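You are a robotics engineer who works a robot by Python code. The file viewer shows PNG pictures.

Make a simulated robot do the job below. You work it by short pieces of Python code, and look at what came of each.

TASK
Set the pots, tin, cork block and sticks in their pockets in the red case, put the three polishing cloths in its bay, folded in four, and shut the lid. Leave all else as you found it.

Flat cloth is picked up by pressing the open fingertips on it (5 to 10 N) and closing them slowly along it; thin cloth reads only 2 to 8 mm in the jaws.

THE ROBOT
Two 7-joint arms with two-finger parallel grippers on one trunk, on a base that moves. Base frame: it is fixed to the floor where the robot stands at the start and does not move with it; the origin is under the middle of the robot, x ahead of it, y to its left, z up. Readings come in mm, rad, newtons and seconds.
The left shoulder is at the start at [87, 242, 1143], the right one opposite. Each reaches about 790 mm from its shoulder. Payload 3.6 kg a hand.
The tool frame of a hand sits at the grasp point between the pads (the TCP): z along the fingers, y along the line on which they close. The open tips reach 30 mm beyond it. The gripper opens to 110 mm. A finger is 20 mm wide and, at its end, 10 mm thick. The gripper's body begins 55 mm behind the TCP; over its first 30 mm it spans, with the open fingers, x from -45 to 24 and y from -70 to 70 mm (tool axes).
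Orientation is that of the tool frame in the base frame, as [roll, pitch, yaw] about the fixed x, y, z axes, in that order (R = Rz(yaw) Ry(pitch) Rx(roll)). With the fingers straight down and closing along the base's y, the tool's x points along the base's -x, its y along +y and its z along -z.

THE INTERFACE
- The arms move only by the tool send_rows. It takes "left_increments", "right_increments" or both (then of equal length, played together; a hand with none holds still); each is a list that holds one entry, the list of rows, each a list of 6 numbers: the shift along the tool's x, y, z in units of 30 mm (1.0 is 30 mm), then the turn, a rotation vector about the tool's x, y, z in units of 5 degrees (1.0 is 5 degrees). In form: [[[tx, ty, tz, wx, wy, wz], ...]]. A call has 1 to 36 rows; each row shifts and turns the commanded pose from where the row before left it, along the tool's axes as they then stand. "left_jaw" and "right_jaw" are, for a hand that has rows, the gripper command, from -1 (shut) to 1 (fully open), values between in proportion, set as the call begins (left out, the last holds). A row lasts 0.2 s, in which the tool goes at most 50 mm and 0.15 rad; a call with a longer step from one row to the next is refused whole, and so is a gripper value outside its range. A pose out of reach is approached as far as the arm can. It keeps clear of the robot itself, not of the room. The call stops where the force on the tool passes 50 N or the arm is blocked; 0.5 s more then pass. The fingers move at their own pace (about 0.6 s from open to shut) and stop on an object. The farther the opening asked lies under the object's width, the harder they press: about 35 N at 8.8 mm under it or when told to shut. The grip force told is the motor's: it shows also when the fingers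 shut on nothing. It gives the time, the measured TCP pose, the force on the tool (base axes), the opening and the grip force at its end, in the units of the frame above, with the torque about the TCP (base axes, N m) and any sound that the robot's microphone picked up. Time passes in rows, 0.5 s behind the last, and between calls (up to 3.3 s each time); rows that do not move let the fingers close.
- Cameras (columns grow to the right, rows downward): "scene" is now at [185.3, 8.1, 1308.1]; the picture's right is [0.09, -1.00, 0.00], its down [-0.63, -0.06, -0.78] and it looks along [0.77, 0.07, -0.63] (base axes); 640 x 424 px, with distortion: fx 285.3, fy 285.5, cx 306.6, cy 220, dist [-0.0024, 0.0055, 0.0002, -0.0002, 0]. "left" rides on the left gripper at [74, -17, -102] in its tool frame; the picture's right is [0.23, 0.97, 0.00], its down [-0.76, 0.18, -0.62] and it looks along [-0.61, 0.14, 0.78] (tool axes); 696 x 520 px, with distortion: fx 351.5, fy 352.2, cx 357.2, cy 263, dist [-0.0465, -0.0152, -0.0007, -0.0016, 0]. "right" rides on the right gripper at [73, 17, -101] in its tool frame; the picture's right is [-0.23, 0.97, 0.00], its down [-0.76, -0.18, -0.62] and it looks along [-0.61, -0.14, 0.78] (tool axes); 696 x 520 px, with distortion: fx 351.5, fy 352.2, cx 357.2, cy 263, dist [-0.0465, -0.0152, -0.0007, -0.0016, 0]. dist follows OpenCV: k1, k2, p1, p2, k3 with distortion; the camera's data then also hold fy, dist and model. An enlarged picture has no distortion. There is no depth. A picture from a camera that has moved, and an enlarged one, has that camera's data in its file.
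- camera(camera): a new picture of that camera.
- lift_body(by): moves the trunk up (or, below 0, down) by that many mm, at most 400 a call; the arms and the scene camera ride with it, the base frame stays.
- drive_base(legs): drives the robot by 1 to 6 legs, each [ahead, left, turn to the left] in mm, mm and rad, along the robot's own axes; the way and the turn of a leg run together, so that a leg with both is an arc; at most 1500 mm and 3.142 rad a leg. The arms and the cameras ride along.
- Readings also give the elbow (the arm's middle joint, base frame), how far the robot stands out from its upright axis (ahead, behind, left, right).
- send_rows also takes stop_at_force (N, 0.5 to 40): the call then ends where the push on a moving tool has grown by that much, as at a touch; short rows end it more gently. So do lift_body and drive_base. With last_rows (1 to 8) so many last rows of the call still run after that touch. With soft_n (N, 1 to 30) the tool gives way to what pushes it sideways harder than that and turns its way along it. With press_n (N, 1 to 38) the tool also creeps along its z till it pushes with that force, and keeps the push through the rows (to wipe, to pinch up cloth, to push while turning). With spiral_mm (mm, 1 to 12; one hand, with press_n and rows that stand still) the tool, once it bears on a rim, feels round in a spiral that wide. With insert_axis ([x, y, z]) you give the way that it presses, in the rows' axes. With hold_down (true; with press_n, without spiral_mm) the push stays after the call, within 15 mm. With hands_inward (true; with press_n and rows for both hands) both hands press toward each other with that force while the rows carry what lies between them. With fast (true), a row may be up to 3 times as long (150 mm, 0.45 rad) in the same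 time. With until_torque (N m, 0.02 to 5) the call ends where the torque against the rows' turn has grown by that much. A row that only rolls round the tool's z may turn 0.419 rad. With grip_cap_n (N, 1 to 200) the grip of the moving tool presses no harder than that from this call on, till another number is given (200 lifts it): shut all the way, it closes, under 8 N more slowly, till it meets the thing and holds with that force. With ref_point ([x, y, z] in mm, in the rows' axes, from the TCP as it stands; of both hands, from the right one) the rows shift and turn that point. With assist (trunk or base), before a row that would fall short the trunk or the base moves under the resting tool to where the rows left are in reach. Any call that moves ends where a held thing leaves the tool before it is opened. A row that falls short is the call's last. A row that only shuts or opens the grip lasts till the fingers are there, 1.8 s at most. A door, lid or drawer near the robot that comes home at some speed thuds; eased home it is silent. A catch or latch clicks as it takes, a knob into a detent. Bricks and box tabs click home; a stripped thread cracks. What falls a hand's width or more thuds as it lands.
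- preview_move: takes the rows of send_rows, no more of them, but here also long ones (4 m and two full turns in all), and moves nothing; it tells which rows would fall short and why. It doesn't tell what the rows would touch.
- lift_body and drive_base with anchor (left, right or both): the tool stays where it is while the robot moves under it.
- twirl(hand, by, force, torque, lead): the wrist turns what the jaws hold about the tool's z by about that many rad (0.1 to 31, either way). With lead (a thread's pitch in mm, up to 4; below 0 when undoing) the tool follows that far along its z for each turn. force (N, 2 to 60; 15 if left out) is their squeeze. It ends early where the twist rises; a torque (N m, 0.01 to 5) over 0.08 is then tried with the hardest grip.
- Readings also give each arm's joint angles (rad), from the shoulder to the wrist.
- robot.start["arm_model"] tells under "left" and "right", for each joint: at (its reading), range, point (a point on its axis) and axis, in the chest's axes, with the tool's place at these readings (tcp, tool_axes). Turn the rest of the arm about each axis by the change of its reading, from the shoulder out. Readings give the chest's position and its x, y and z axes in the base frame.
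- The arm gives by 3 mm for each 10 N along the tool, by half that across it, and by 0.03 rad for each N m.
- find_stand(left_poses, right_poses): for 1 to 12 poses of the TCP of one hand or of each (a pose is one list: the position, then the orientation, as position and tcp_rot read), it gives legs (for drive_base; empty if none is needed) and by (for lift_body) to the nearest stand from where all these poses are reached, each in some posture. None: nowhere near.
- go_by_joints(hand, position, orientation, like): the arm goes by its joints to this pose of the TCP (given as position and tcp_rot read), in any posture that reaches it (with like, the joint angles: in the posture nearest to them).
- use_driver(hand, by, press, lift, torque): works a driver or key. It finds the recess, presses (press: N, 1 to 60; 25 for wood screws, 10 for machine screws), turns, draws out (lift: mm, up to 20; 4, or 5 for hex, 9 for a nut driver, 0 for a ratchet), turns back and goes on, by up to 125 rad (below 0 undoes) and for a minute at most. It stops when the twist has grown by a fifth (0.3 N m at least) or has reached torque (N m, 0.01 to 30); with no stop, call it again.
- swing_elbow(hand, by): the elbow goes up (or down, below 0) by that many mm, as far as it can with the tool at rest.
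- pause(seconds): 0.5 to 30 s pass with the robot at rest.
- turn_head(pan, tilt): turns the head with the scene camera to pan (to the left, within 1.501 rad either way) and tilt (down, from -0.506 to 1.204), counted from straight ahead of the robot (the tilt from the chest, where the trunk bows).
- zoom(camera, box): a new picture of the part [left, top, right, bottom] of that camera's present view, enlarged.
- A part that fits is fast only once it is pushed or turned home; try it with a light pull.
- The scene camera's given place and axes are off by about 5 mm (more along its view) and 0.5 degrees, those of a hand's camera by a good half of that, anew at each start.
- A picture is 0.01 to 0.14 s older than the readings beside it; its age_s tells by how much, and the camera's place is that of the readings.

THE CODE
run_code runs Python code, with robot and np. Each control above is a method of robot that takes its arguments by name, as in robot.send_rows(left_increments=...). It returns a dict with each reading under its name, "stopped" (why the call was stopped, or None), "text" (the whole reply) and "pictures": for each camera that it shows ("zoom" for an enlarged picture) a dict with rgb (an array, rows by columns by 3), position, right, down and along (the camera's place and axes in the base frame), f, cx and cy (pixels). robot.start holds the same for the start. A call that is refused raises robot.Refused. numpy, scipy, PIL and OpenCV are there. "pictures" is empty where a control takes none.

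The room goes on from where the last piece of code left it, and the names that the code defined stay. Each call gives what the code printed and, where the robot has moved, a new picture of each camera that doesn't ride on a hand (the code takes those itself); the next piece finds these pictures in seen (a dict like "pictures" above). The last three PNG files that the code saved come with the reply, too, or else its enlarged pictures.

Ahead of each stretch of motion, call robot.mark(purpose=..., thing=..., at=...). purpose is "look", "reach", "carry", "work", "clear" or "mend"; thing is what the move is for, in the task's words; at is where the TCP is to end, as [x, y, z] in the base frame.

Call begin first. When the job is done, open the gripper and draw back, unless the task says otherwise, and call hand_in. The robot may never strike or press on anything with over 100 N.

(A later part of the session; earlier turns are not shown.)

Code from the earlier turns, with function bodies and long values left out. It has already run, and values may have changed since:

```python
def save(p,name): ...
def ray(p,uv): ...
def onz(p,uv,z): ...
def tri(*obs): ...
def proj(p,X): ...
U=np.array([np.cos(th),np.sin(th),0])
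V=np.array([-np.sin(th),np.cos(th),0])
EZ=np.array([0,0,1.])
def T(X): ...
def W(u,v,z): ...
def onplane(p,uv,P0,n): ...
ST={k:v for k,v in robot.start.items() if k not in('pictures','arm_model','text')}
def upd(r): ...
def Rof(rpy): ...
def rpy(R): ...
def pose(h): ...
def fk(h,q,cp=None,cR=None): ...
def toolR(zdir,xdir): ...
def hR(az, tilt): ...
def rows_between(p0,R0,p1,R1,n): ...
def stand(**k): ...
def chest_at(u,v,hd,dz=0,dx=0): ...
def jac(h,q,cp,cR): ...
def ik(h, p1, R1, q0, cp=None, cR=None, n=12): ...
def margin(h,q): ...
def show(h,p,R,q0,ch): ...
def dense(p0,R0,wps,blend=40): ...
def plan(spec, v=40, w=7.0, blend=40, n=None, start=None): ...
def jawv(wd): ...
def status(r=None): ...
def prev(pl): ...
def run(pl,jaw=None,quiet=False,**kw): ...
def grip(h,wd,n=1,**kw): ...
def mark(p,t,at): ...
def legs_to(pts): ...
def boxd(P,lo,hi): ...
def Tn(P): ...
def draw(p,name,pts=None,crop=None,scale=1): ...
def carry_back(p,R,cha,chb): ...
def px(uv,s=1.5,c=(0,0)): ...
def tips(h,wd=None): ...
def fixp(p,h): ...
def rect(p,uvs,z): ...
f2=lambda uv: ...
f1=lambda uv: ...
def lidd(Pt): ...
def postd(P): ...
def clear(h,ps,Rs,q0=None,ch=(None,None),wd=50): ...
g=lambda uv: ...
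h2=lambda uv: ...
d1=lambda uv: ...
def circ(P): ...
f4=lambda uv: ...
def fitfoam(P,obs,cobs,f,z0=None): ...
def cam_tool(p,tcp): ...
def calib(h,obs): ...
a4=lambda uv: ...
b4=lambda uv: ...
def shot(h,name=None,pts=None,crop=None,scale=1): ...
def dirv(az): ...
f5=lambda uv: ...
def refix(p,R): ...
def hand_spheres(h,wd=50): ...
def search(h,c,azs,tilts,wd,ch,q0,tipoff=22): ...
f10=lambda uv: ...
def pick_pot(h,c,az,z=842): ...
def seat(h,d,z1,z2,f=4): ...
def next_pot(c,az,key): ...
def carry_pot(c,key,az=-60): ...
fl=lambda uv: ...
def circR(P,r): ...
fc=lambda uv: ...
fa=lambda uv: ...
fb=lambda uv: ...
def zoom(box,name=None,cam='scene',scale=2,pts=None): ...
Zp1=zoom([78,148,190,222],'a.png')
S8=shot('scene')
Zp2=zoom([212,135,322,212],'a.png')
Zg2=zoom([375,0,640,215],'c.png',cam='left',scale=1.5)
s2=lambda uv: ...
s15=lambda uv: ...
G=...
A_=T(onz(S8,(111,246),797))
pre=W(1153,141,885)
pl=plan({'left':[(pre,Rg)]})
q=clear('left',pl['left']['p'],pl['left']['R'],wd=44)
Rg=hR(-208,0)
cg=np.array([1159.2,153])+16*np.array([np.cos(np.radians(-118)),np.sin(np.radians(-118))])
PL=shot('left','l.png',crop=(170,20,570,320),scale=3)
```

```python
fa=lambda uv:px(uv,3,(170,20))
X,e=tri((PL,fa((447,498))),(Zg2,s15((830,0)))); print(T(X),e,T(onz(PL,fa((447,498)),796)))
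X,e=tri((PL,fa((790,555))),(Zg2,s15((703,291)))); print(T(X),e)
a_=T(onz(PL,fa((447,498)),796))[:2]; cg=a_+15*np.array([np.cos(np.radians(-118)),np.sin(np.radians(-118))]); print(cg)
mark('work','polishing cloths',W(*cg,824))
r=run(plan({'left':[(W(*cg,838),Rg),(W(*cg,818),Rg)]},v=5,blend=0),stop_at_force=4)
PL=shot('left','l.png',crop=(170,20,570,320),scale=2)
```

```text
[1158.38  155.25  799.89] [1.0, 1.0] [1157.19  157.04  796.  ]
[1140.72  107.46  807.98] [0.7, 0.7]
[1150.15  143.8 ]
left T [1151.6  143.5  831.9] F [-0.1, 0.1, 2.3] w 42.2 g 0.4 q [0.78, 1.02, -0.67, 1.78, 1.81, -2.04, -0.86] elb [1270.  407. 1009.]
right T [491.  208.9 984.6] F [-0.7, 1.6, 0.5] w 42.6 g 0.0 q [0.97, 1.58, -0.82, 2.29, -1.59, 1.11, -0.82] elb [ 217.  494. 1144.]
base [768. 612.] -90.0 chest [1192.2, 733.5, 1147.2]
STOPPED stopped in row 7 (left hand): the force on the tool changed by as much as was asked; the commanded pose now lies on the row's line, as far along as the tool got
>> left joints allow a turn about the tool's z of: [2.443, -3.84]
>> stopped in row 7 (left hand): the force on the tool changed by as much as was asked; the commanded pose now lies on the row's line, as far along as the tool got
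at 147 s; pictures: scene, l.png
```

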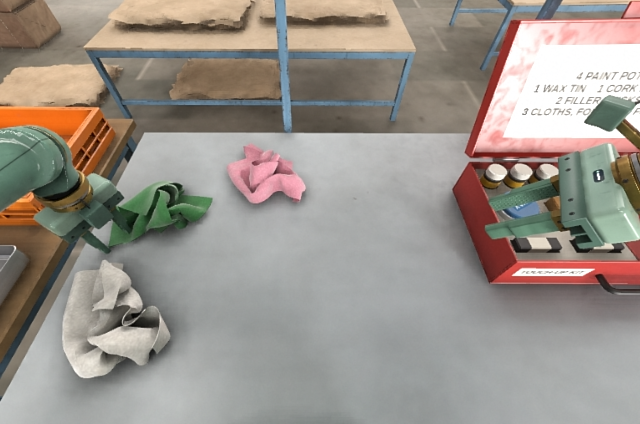

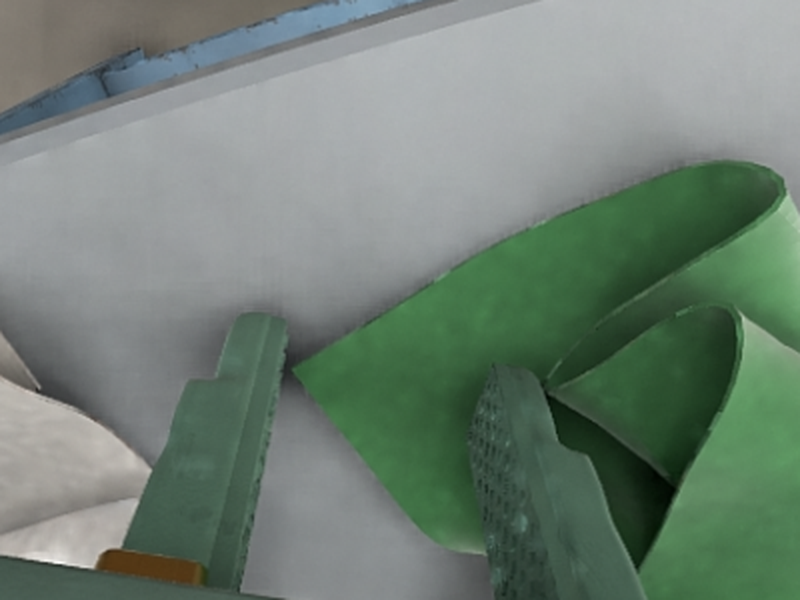

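```python
r=grip('left',42,n=3,press_n=7); print(T(pose('left')[0]),ST['left_contact_force'])
r=grip('left',0,n=6,press_n=7,grip_cap_n=7); status(r)
PL=shot('left','l.png',crop=(170,20,570,320),scale=2.5)
Zg4=zoom([80,190,200,270],'a.png',scale=1.6)
```

```text
[1151.42  143.92  831.7 ] [0.5, -0.5, 6.1]
left T [1150.7  144.1  831.7] F [0.0, -0.3, 7.9] w 2.3 g 8.5 q [0.78, 1.02, -0.67, 1.78, 1.81, -2.04, -0.86] elb [1271.  408. 1009.]
right T [490.7 209.2 984.7] F [-0.8, 1.4, 0.4] w 42.6 g 0.1 q [0.97, 1.58, -0.82, 2.29, -1.59, 1.11, -0.82] elb [ 217.  494. 1144.]
base [768. 612.] -90.0 chest [1191.9, 733.7, 1147.3]
>> left joints allow a turn about the tool's z of: [2.269, -3.84]
at 152 s; pictures: scene, l.png, a.png
```

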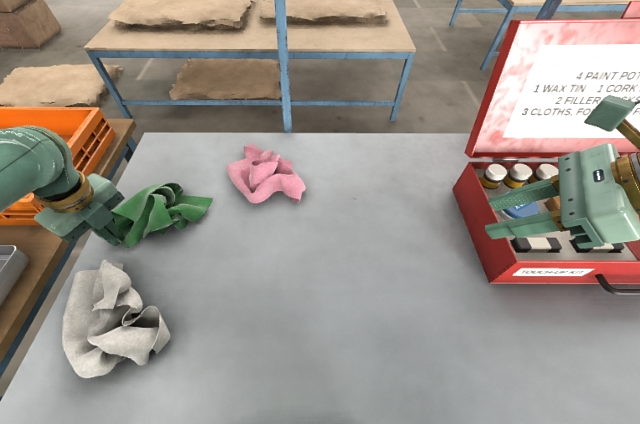

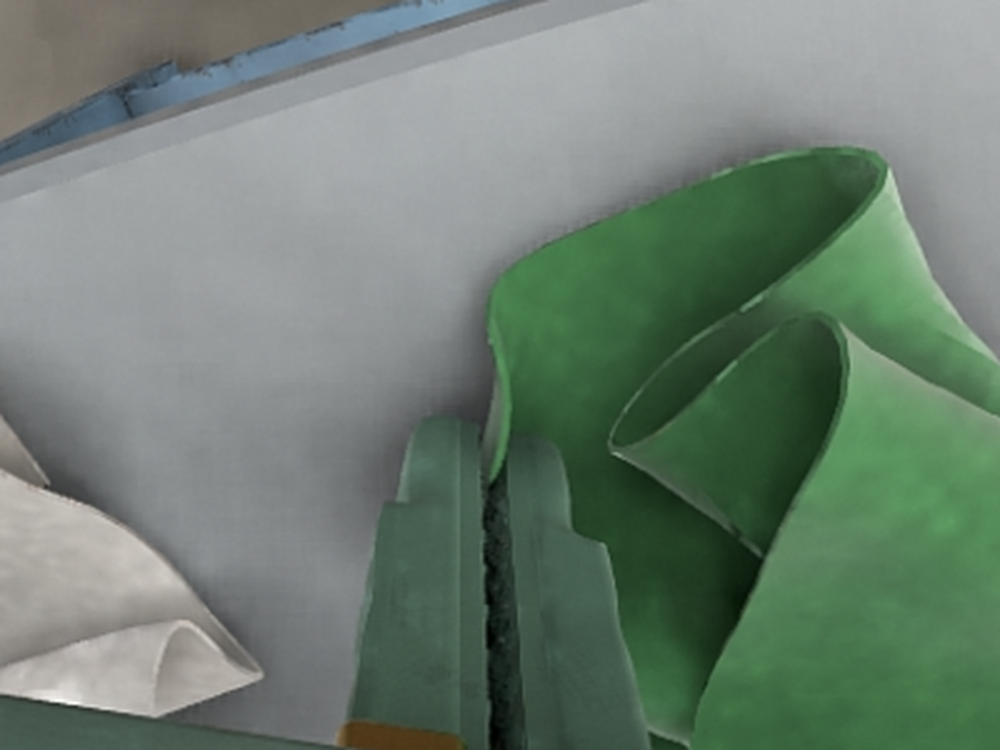

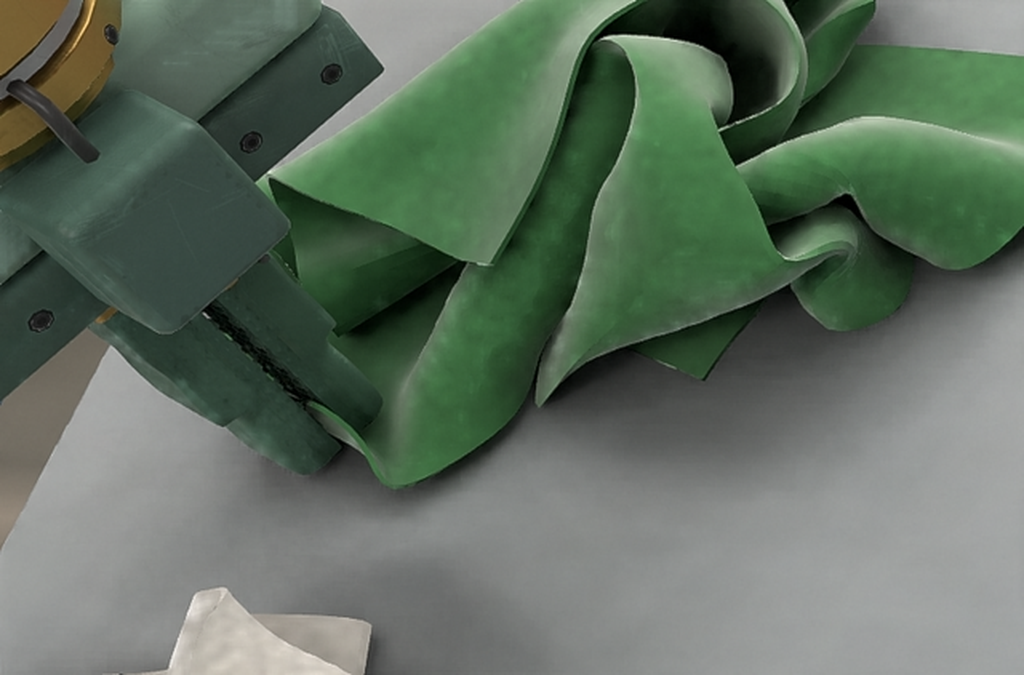

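```python
p,R=pose('left'); Rh=hR(-180,45); ph=W(915,170,1240)
pl=plan({'left':[(p+EZ*120-U*10,R),(W(1040,140,1120),hR(-190,30)),(ph,Rh)]},blend=60,v=32)
q=clear('left',pl['left']['p'][1:],pl['left']['R'][1:],wd=3); t=prev(pl); print(q,t)
if t.startswith('every'):
    r=grip('left',0,grip_cap_n=25)
    mark('work','polishing cloths',ph)
    r=run(pl)
    r=upd(robot.turn_head(pan=0.15,tilt=0.72))
    S9=shot('scene','s.png',scale=2)
```

```text
left lid/hand 523 lid/arm 656 case 567 table 24 post 391 | J5 margin -0.01 err 0
[ 1.81  0.79 -0.84  1.77  2.77 -1.93  0.27] every row is in reach
left T [ 914.6  167.9 1237.5] F [-1.6, 0.6, 0.3] w 2.0 g 20.2 q [1.91, 0.84, -1.0, 1.77, 2.79, -1.83, 0.16] elb [1230.  305. 1193.]
right T [490.9 208.6 984.5] F [-1.0, 1.6, 0.4] w 42.6 g 0.1 q [0.97, 1.58, -0.82, 2.29, -1.59, 1.11, -0.82] elb [ 217.  494. 1144.]
base [768. 612.] -90.0 chest [1192.3, 733.1, 1147.1]
>> left joints allow a turn about the tool's z of: [3.665, -2.967]
at 158 s; pictures: scene, s.png
```

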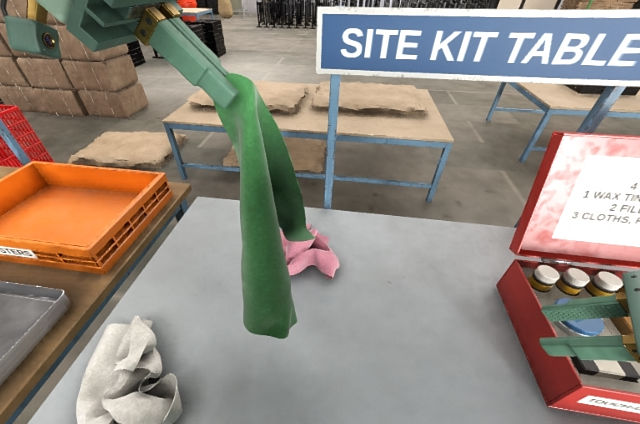

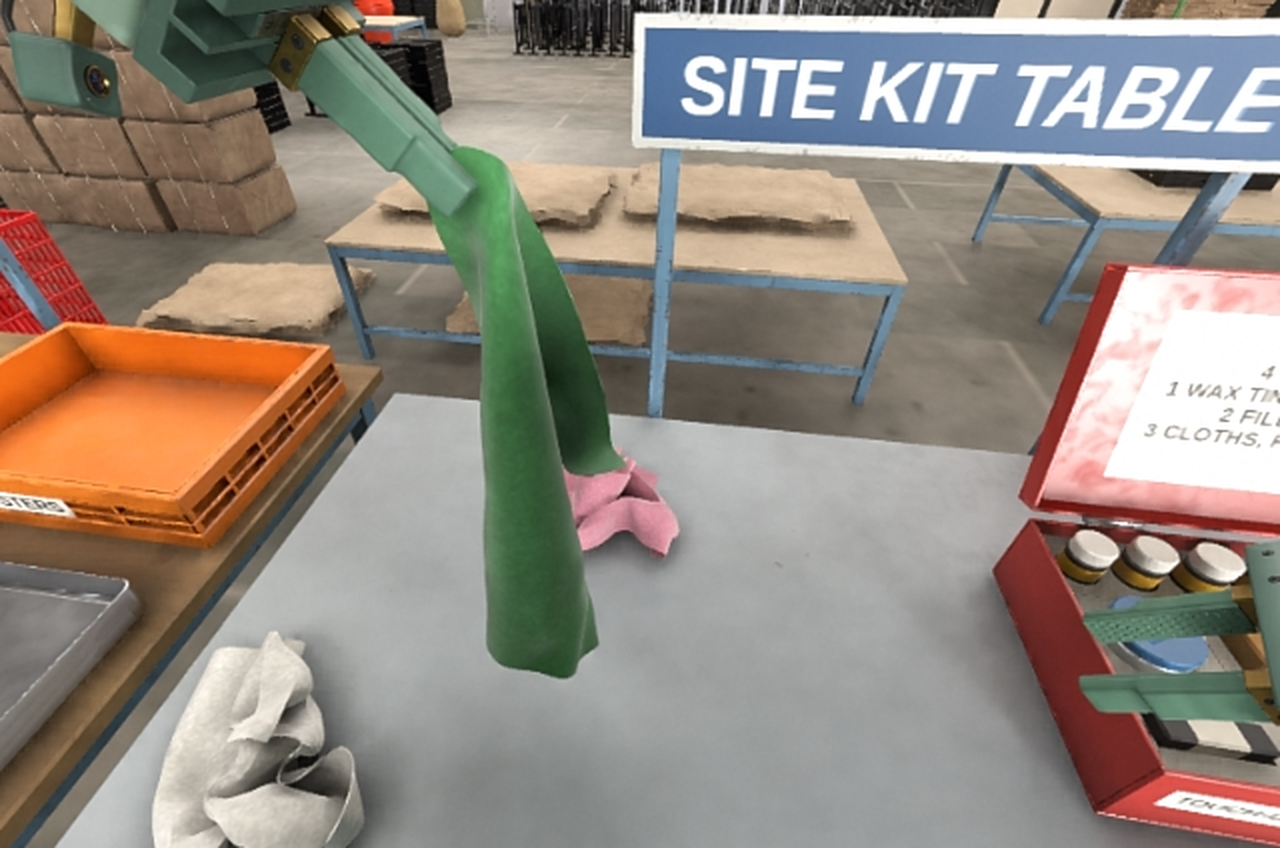

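```python
Za=zoom([180,60,380,350],'a.png',scale=1.6)
PL=shot('left','l.png',scale=1.5)
PR=shot('right','r.png',scale=1.5)
```

```text
at 161 s; pictures: a.png, l.png, r.png
```

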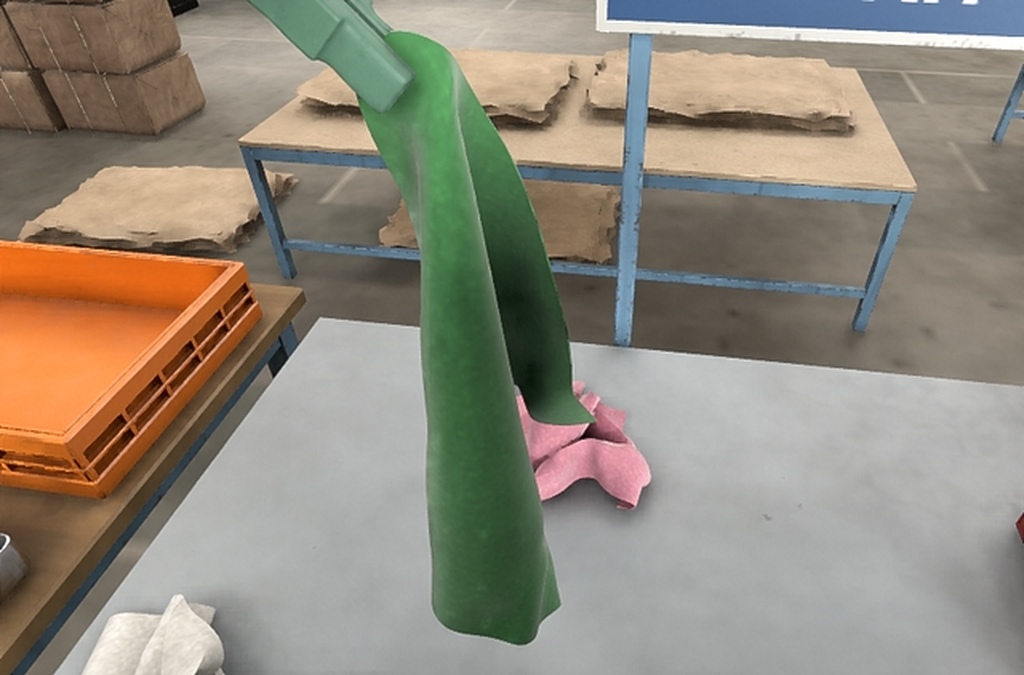

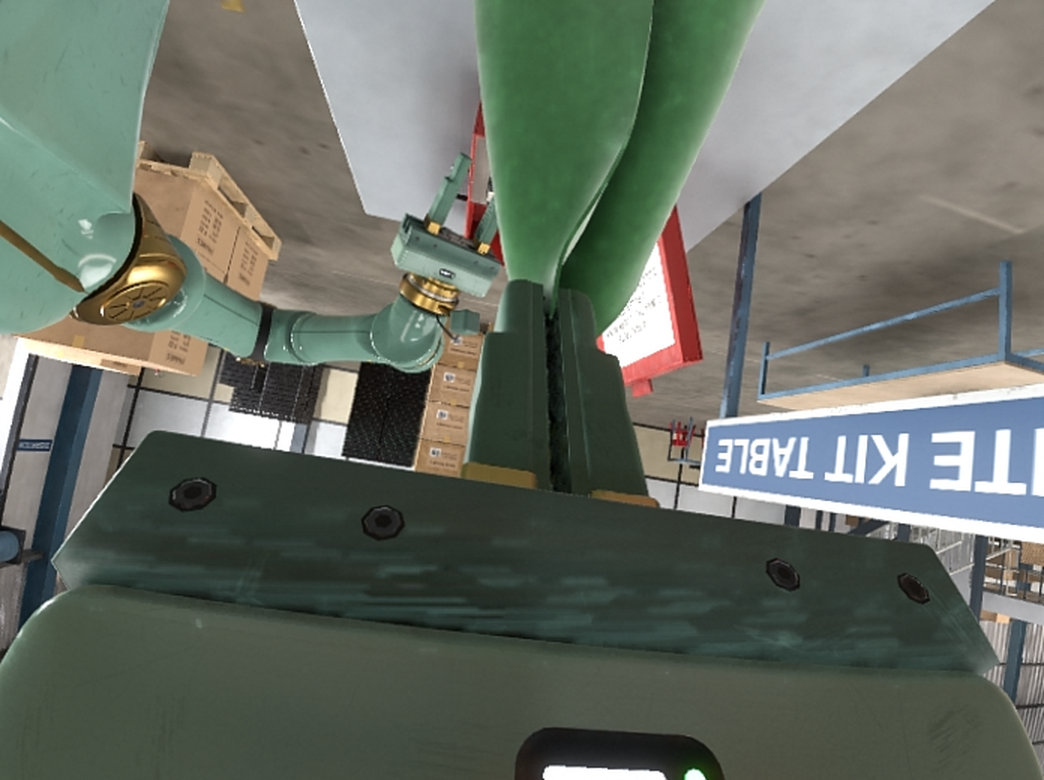

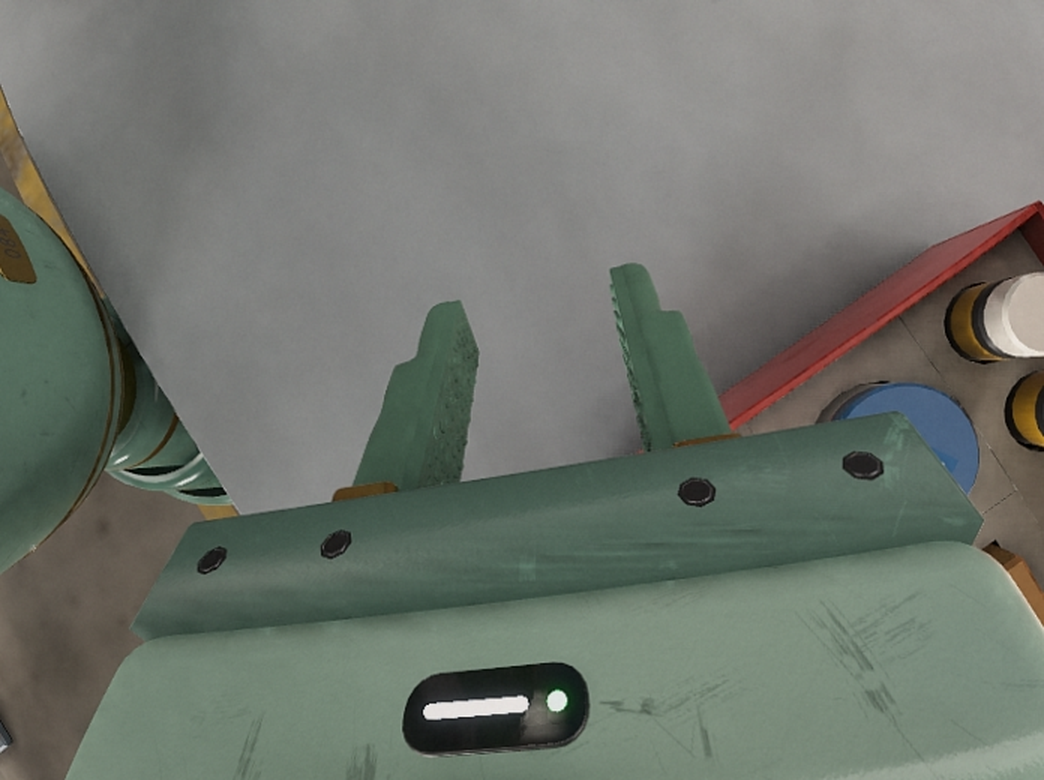

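```python
Zb=zoom([270,205,350,265],'a.png',scale=1.6)
pl_,Rl_=pose('left'); tipL=pl_+Rl_[:,2]*15
for z in (990,970,950,930): X=onz(Za,px((596,421),1.6),z); print(T(X),np.linalg.norm(X-tipL))
c=W(858,95,960); Rr=hR(-180,-95); pre=c-Rr[:,2]*140
pl=plan({'right':[(pre,Rr)]}); q=clear('right',pl['right']['p'],pl['right']['R'],wd=44); print(q,prev(pl))
```

```text
[817.85 118.49 990.  ] 256.4963383568794
[819.98  98.87 970.  ] 278.6166453480871
[822.11  79.24 950.  ] 301.7341476509963
[824.25  59.62 930.  ] 325.6365366039893
right lid/hand 83 lid/arm 88 case 41 table 77 post 273 | J4 margin 0.22 err 0
[ 0.8   0.55 -0.77  1.5  -1.03  1.14 -1.85] every row is in reach
at 161 s; pictures: scene, a.png
```

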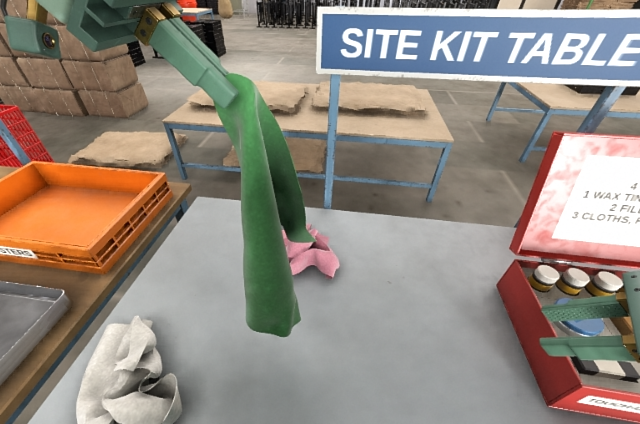

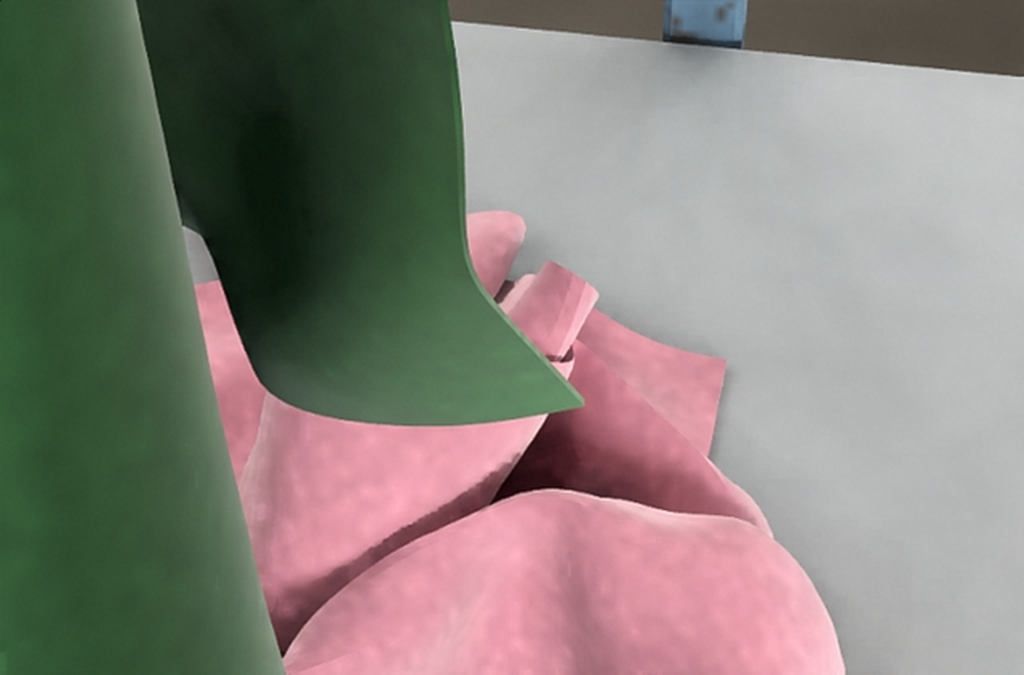

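```python
c=W(820,100,970); Rr=hR(-192,-92); pre=c-Rr[:,2]*115
pl=plan({'right':[(W(600,170,1000),hR(-198,-62)),(pre,Rr)]},blend=60); q=clear('right',pl['right']['p'],pl['right']['R'],wd=44); t=prev(pl); print(q,t)
mark('reach','polishing cloths',c)
r=run(pl,jaw={'right':50})
PR=shot('right','r.png',scale=1.7)
Zb=zoom([250,170,370,290],'a.png',scale=1.6)
```

```text
right lid/hand 142 lid/arm 147 case 55 table 105 post 315 | J4 margin 0.22 err 0
[ 0.65  0.7  -0.7   1.87 -1.11  0.74 -1.51] every row is in reach
left T [ 914.7  168.3 1237. ] F [-1.5, 0.3, 0.4] w 2.0 g 19.8 q [1.91, 0.84, -1.0, 1.77, 2.79, -1.82, 0.16] elb [1230.  305. 1193.]
right T [708.1 124.2 965.7] F [-0.8, 2.2, 1.1] w 49.8 g 0.0 q [0.64, 0.69, -0.69, 1.87, -1.12, 0.74, -1.51] elb [346. 391. 927.]
base [768. 612.] -90.0 chest [1192.4, 733.2, 1147.1]
>> right joints allow a turn about the tool's z of: [6.283, -1.571]
at 163 s; pictures: scene, r.png, a.png
```

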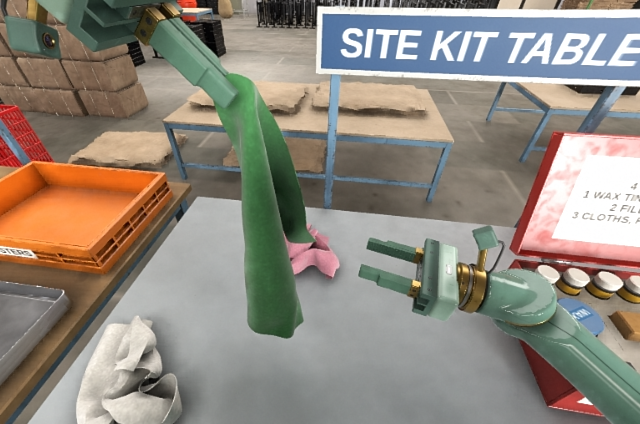

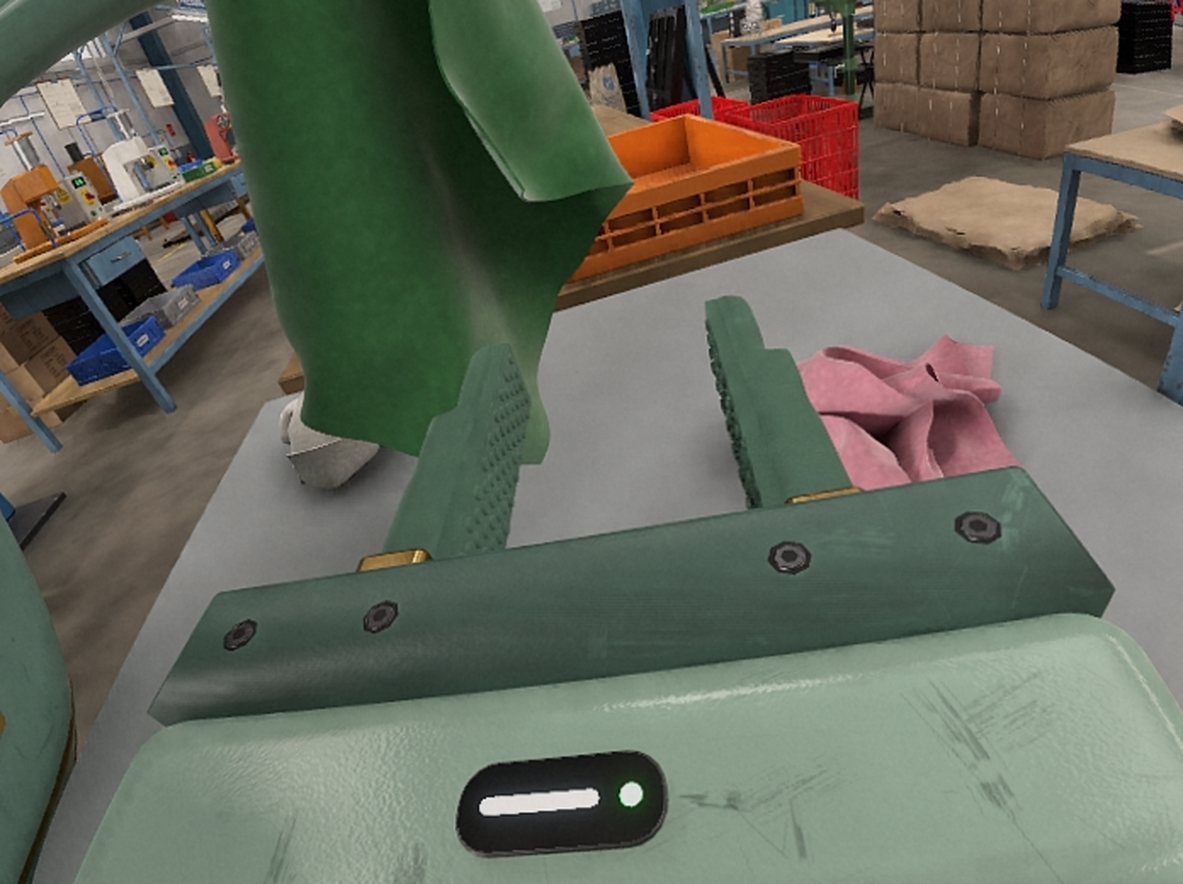

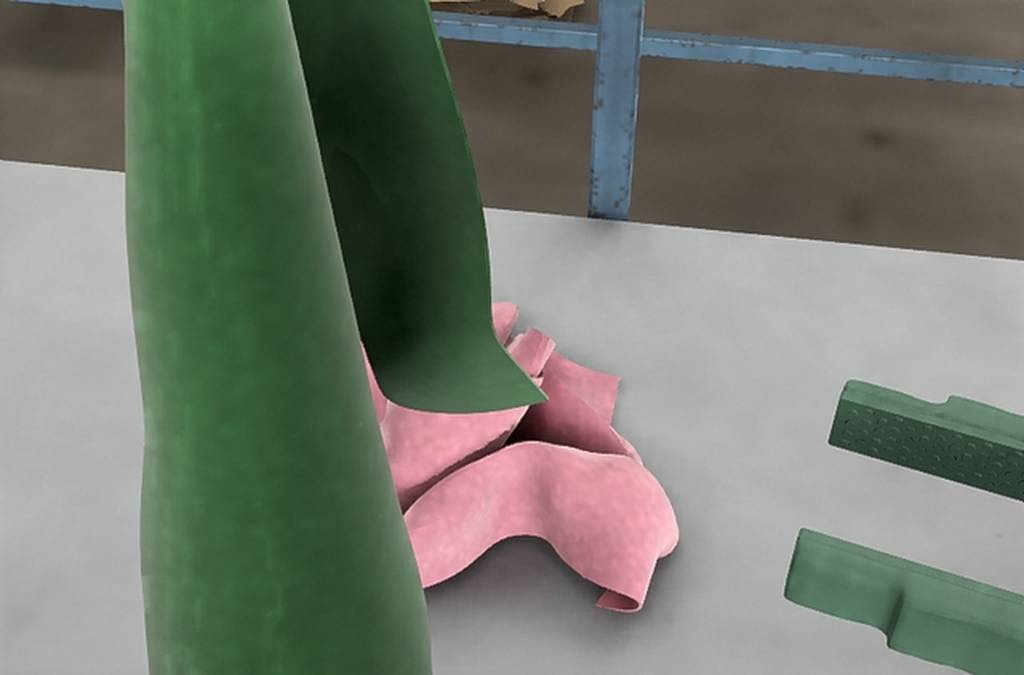

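```python
def match(pa,ua,pb,poly):
    poly=np.array(poly,float); D=np.concatenate([np.linspace(poly[i],poly[i+1],15) for i in range(len(poly)-1)])
    best=min(((tri((pa,ua),(pb,tuple(u)))) for u in D),key=lambda x:x[1][0]); return best
fa=lambda uv:px(uv,1.7); fb=lambda uv:px(uv,1.6)
X,e=tri((PR,fa((524,201))),(Zb,fb((548,401)))); print(T(X),e); C0=X
for uv in [(500,170),(478,137),(445,80),(431,10)]:
    X,e=match(PR,fa(uv),Zb,[fb(u) for u in [(548,401),(497,340),(491,310),(489,240),(470,140),(430,0)]]); print('top',T(X),e)
for uv in [(548,200),(590,192),(628,184)]:
    X,e=match(PR,fa(uv),Zb,[fb(u) for u in [(548,401),(510,409),(470,413),(420,410),(390,402),(378,380)]]); print('side',T(X),e)
print('finger check',T(tri((PR,fa((706,302))),(Zb,fb((846,381))))[0]),[T(x) for x in tips('right')])
```

```text
[816.47 126.37 994.07] [2.0, 2.0]
top [ 816.93  132.41 1004.35] [0.2, 0.2]
top [ 821.39  136.17 1015.39] [0.2, 0.2]
top [ 828.55  141.05 1033.62] [0.0, 0.0]
top [ 830.45  138.35 1053.38] [0.0, 0.0]
side [862.62 117.33 980.86] [0.0, 0.0]
side [869.53 100.45 975.53] [2.9, 2.9]
side [872.04  86.91 969.79] [8.6, 8.6]
finger check [734.37  90.1  976.73] [array([742.9 , 142.33, 956.87]), array([742.16, 142.47, 976.85]), array([732.61,  93.61, 956.81]), array([731.87,  93.74, 976.8 ])]
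at 163 s; pictures: none, as the robot has not moved
```

```python
Rr=hR(-181,-101); pg=W(811,130.5,998)
mark('reach','polishing cloths',pg)
pl=plan({'right':[(pg-Rr[:,2]*50,Rr),(pg,Rr)]},v=22,blend=20); q=clear('right',pl['right']['p'],pl['right']['R'],wd=50); print(q,prev(pl))
r=run(pl,quiet=True)
PRa=shot('right','r.png',crop=(170,20,570,320),scale=2.5)
Zb=zoom([260,190,380,280],'a.png',scale=1.6)
```

```text
right lid/hand 141 lid/arm 146 case 55 table 98 post 297 | J4 margin 0.65 err 0
[ 0.77  0.39 -0.79  1.7  -1.11  0.84 -1.61] every row is in reach
at 165 s; pictures: scene, r.png, a.png
```

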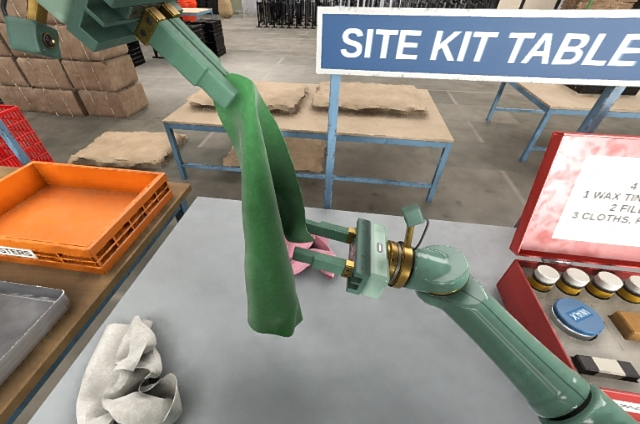

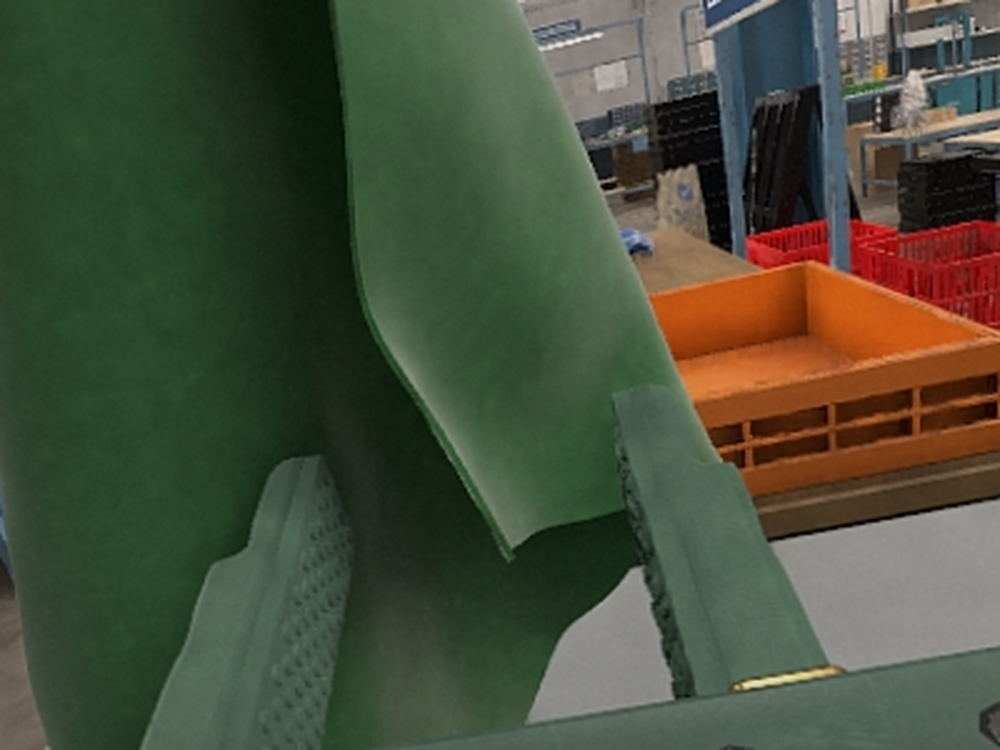

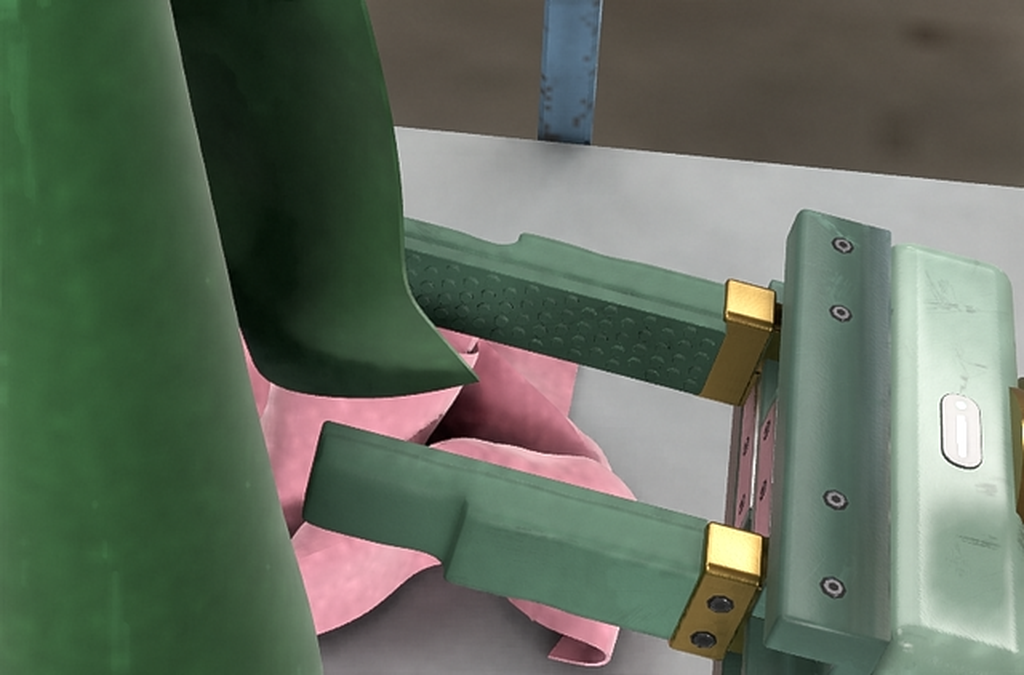

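```python
r=grip('right',0,grip_cap_n=25); status(r)
def bp(u,v,z,R,d=20): return (W(u,v,z)-R[:,2]*d,R)
RL=hR(-180,42); RR=hR(-180,-28)
pl=plan({'left':[bp(880,180,1130,RL)],'right':[bp(650,180,1130,RR)]},v=25,w=6)
for h in('left','right'): print(clear(h,pl[h]['p'],pl[h]['R'],wd=3))
t=prev(pl); print(t)
if t.startswith('every') and ST['right_gripper_width']>0.8:
    mark('work','polishing cloths',pl['right']['p'][-1]); r=run(pl)
    S9=shot('scene','s.png',scale=2)
```

```text
left T [ 914.7  168.3 1236.8] F [-1.6, 0.5, 0.5] w 2.0 g 19.7 q [1.91, 0.84, -1.0, 1.77, 2.79, -1.82, 0.16] elb [1230.  305. 1193.]
right T [810.5 129.7 998.3] F [-0.5, 2.0, 0.9] w 2.0 g 21.6 q [0.77, 0.39, -0.79, 1.7, -1.12, 0.84, -1.6] elb [429. 341. 908.]
base [768. 612.] -90.0 chest [1192.5, 733.2, 1147.1]
>> right joints allow a turn about the tool's z of: [6.283, -1.396]
left lid/hand 493 lid/arm 606 case 496 table 324 post 384 | J5 margin 0.07 err 0
[ 1.7   0.89 -1.01  2.    2.54 -1.64  0.12]
right lid/hand 179 lid/arm 183 case 143 table 109 post 285 | J4 margin 0.48 err 0
[ 1.96  0.84 -1.24  1.95 -1.64  1.81 -0.91]
every row is in reach
left T [ 893.7  179.9 1145.4] F [-1.4, 0.6, 0.5] w 2.0 g 20.4 q [1.7, 0.89, -1.0, 2.0, 2.55, -1.64, 0.11] elb [1240.  310. 1147.]
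right T [ 641.8  181.1 1147.4] F [-0.7, 1.2, 0.1] w 2.0 g 21.1 q [1.96, 0.85, -1.25, 1.96, -1.64, 1.79, -0.89] elb [ 314.  301. 1200.]
base [768. 612.] -90.0 chest [1192.4, 733.4, 1147.8]
>> left joints allow a turn about the tool's z of: [4.014, -3.491]
>> right joints allow a turn about the tool's z of: [3.84, -2.094]
at 172 s; pictures: scene, s.png
```

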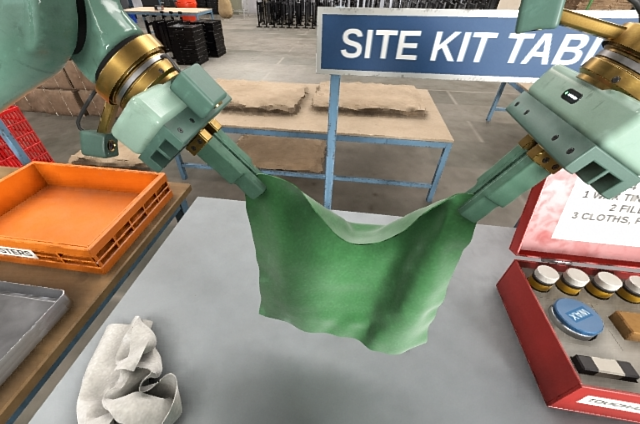

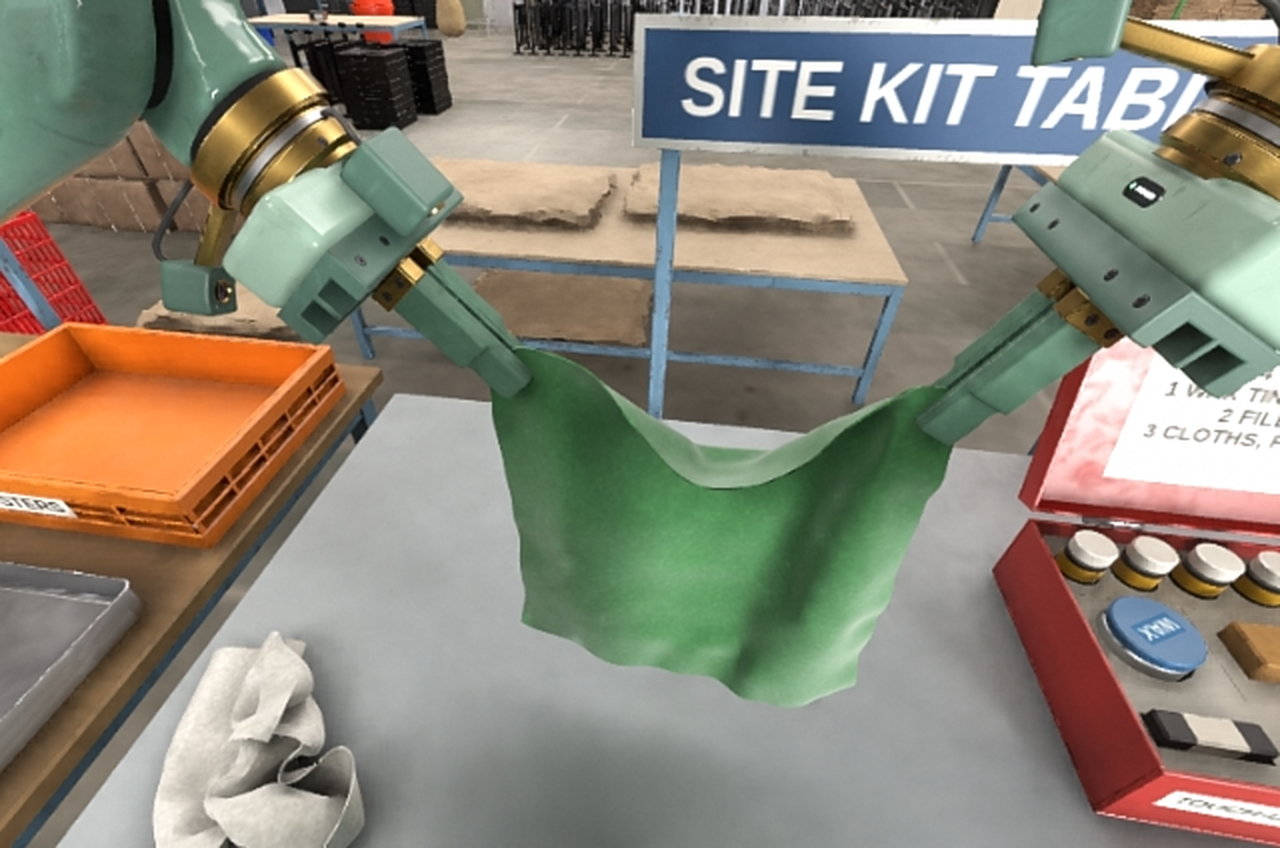

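```python
Za=zoom([230,160,490,365],'a.png',scale=1.8)
PL=shot('left','l.png',scale=1.5)
PR=shot('right','r.png',scale=1.5)
```

```text
at 173 s; pictures: a.png, l.png, r.png
```

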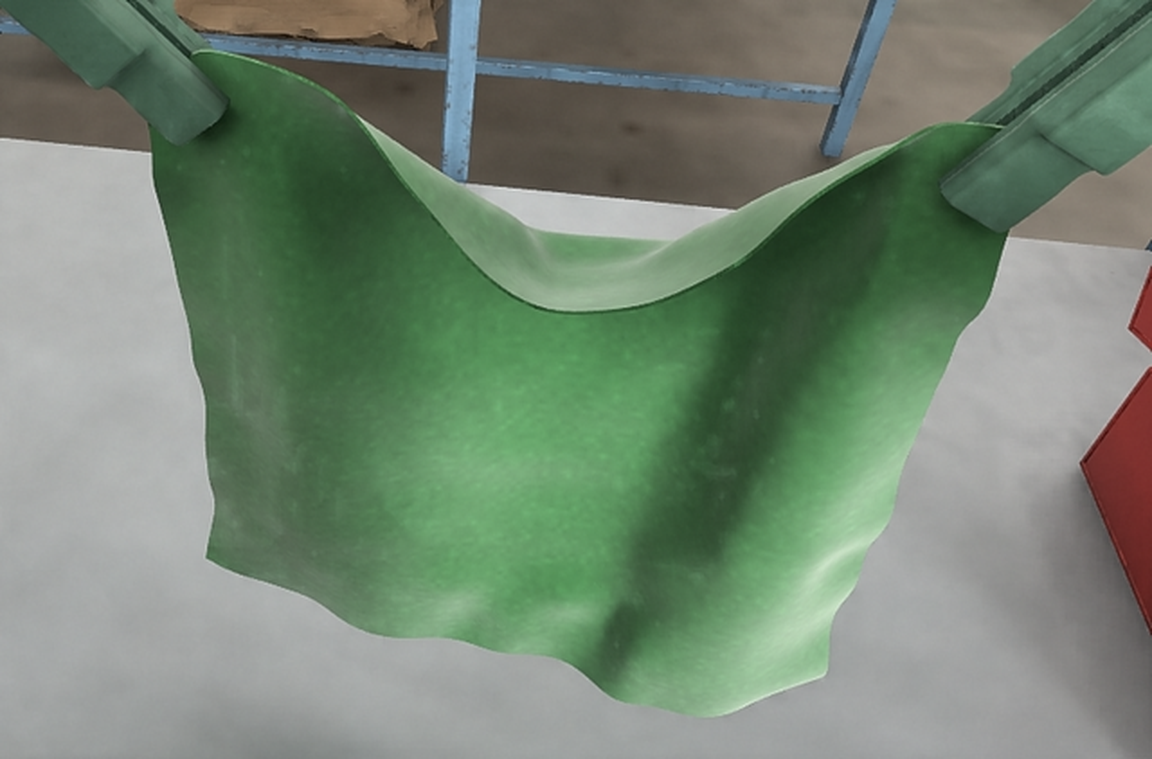

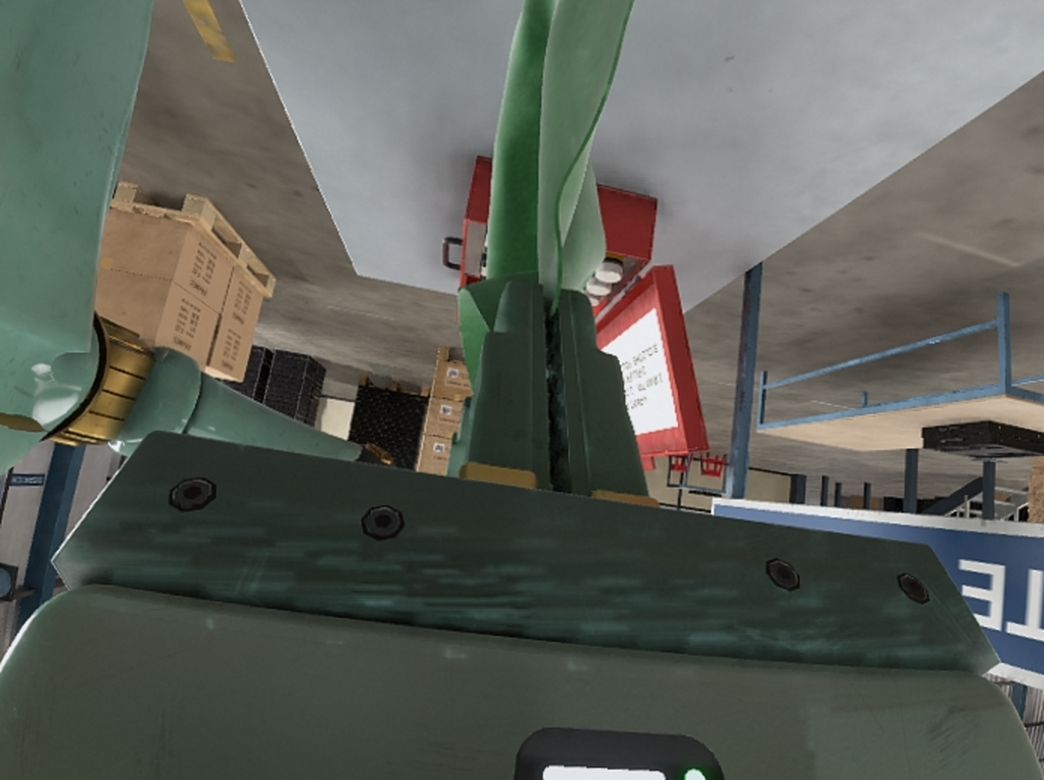

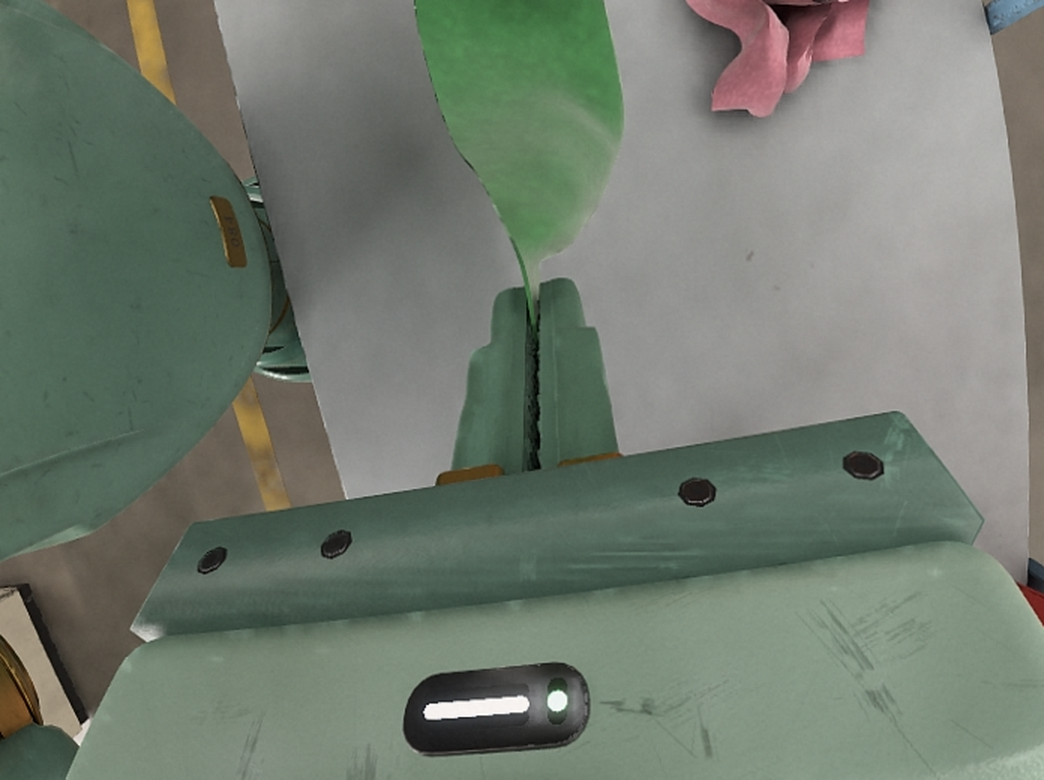

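```python
fb=lambda uv:px(uv,1.8)
onv=lambda p,uv,v:onplane(p,uv,W(0,v,0),V)
top=[(193,52,178),(270,66,180),(350,110,186),(420,200,200),(490,282,211),(570,312,215),(660,300,212),(750,255,203),(840,180,190),(930,128,181),(1000,126,178)]
E=np.array([onv(Za,fb((a,b)),v) for a,b,v in top]); print(Tn(E).round()); print(np.linalg.norm(np.diff(E,axis=0),axis=1).sum())
for v in (160,175,190): print(v,T(onv(Za,fb((207,557)),v)),T(onv(Za,fb((827,675)),v)))
X,e=match(PR,px((417,5)),Za,[fb(u[:2]) for u in top]); print(T(X),e)
X,e=match(PR,px((447,130)),Za,[fb(u[:2]) for u in top]); print(T(X),e)
```

```text
[[ 877.  178. 1142.]
 [ 854.  180. 1141.]
 [ 830.  186. 1132.]
 [ 808.  200. 1114.]
 [ 786.  211. 1095.]
 [ 763.  215. 1091.]
 [ 739.  212. 1096.]
 [ 716.  203. 1108.]
 [ 696.  190. 1127.]
 [ 675.  181. 1140.]
 [ 657.  178. 1141.]]
263.49706750107475
160 [911.91 160.   836.07] [608.71 160.   809.3 ]
175 [904.78 175.   862.35] [618.53 175.   837.09]
190 [897.64 190.   888.64] [628.35 190.   864.87]
[ 768.57  204.41 1082.27] [0.3, 0.3]
[ 718.1   199.48 1102.27] [0.1, 0.1]
at 173 s; pictures: none, as the robot has not moved
```

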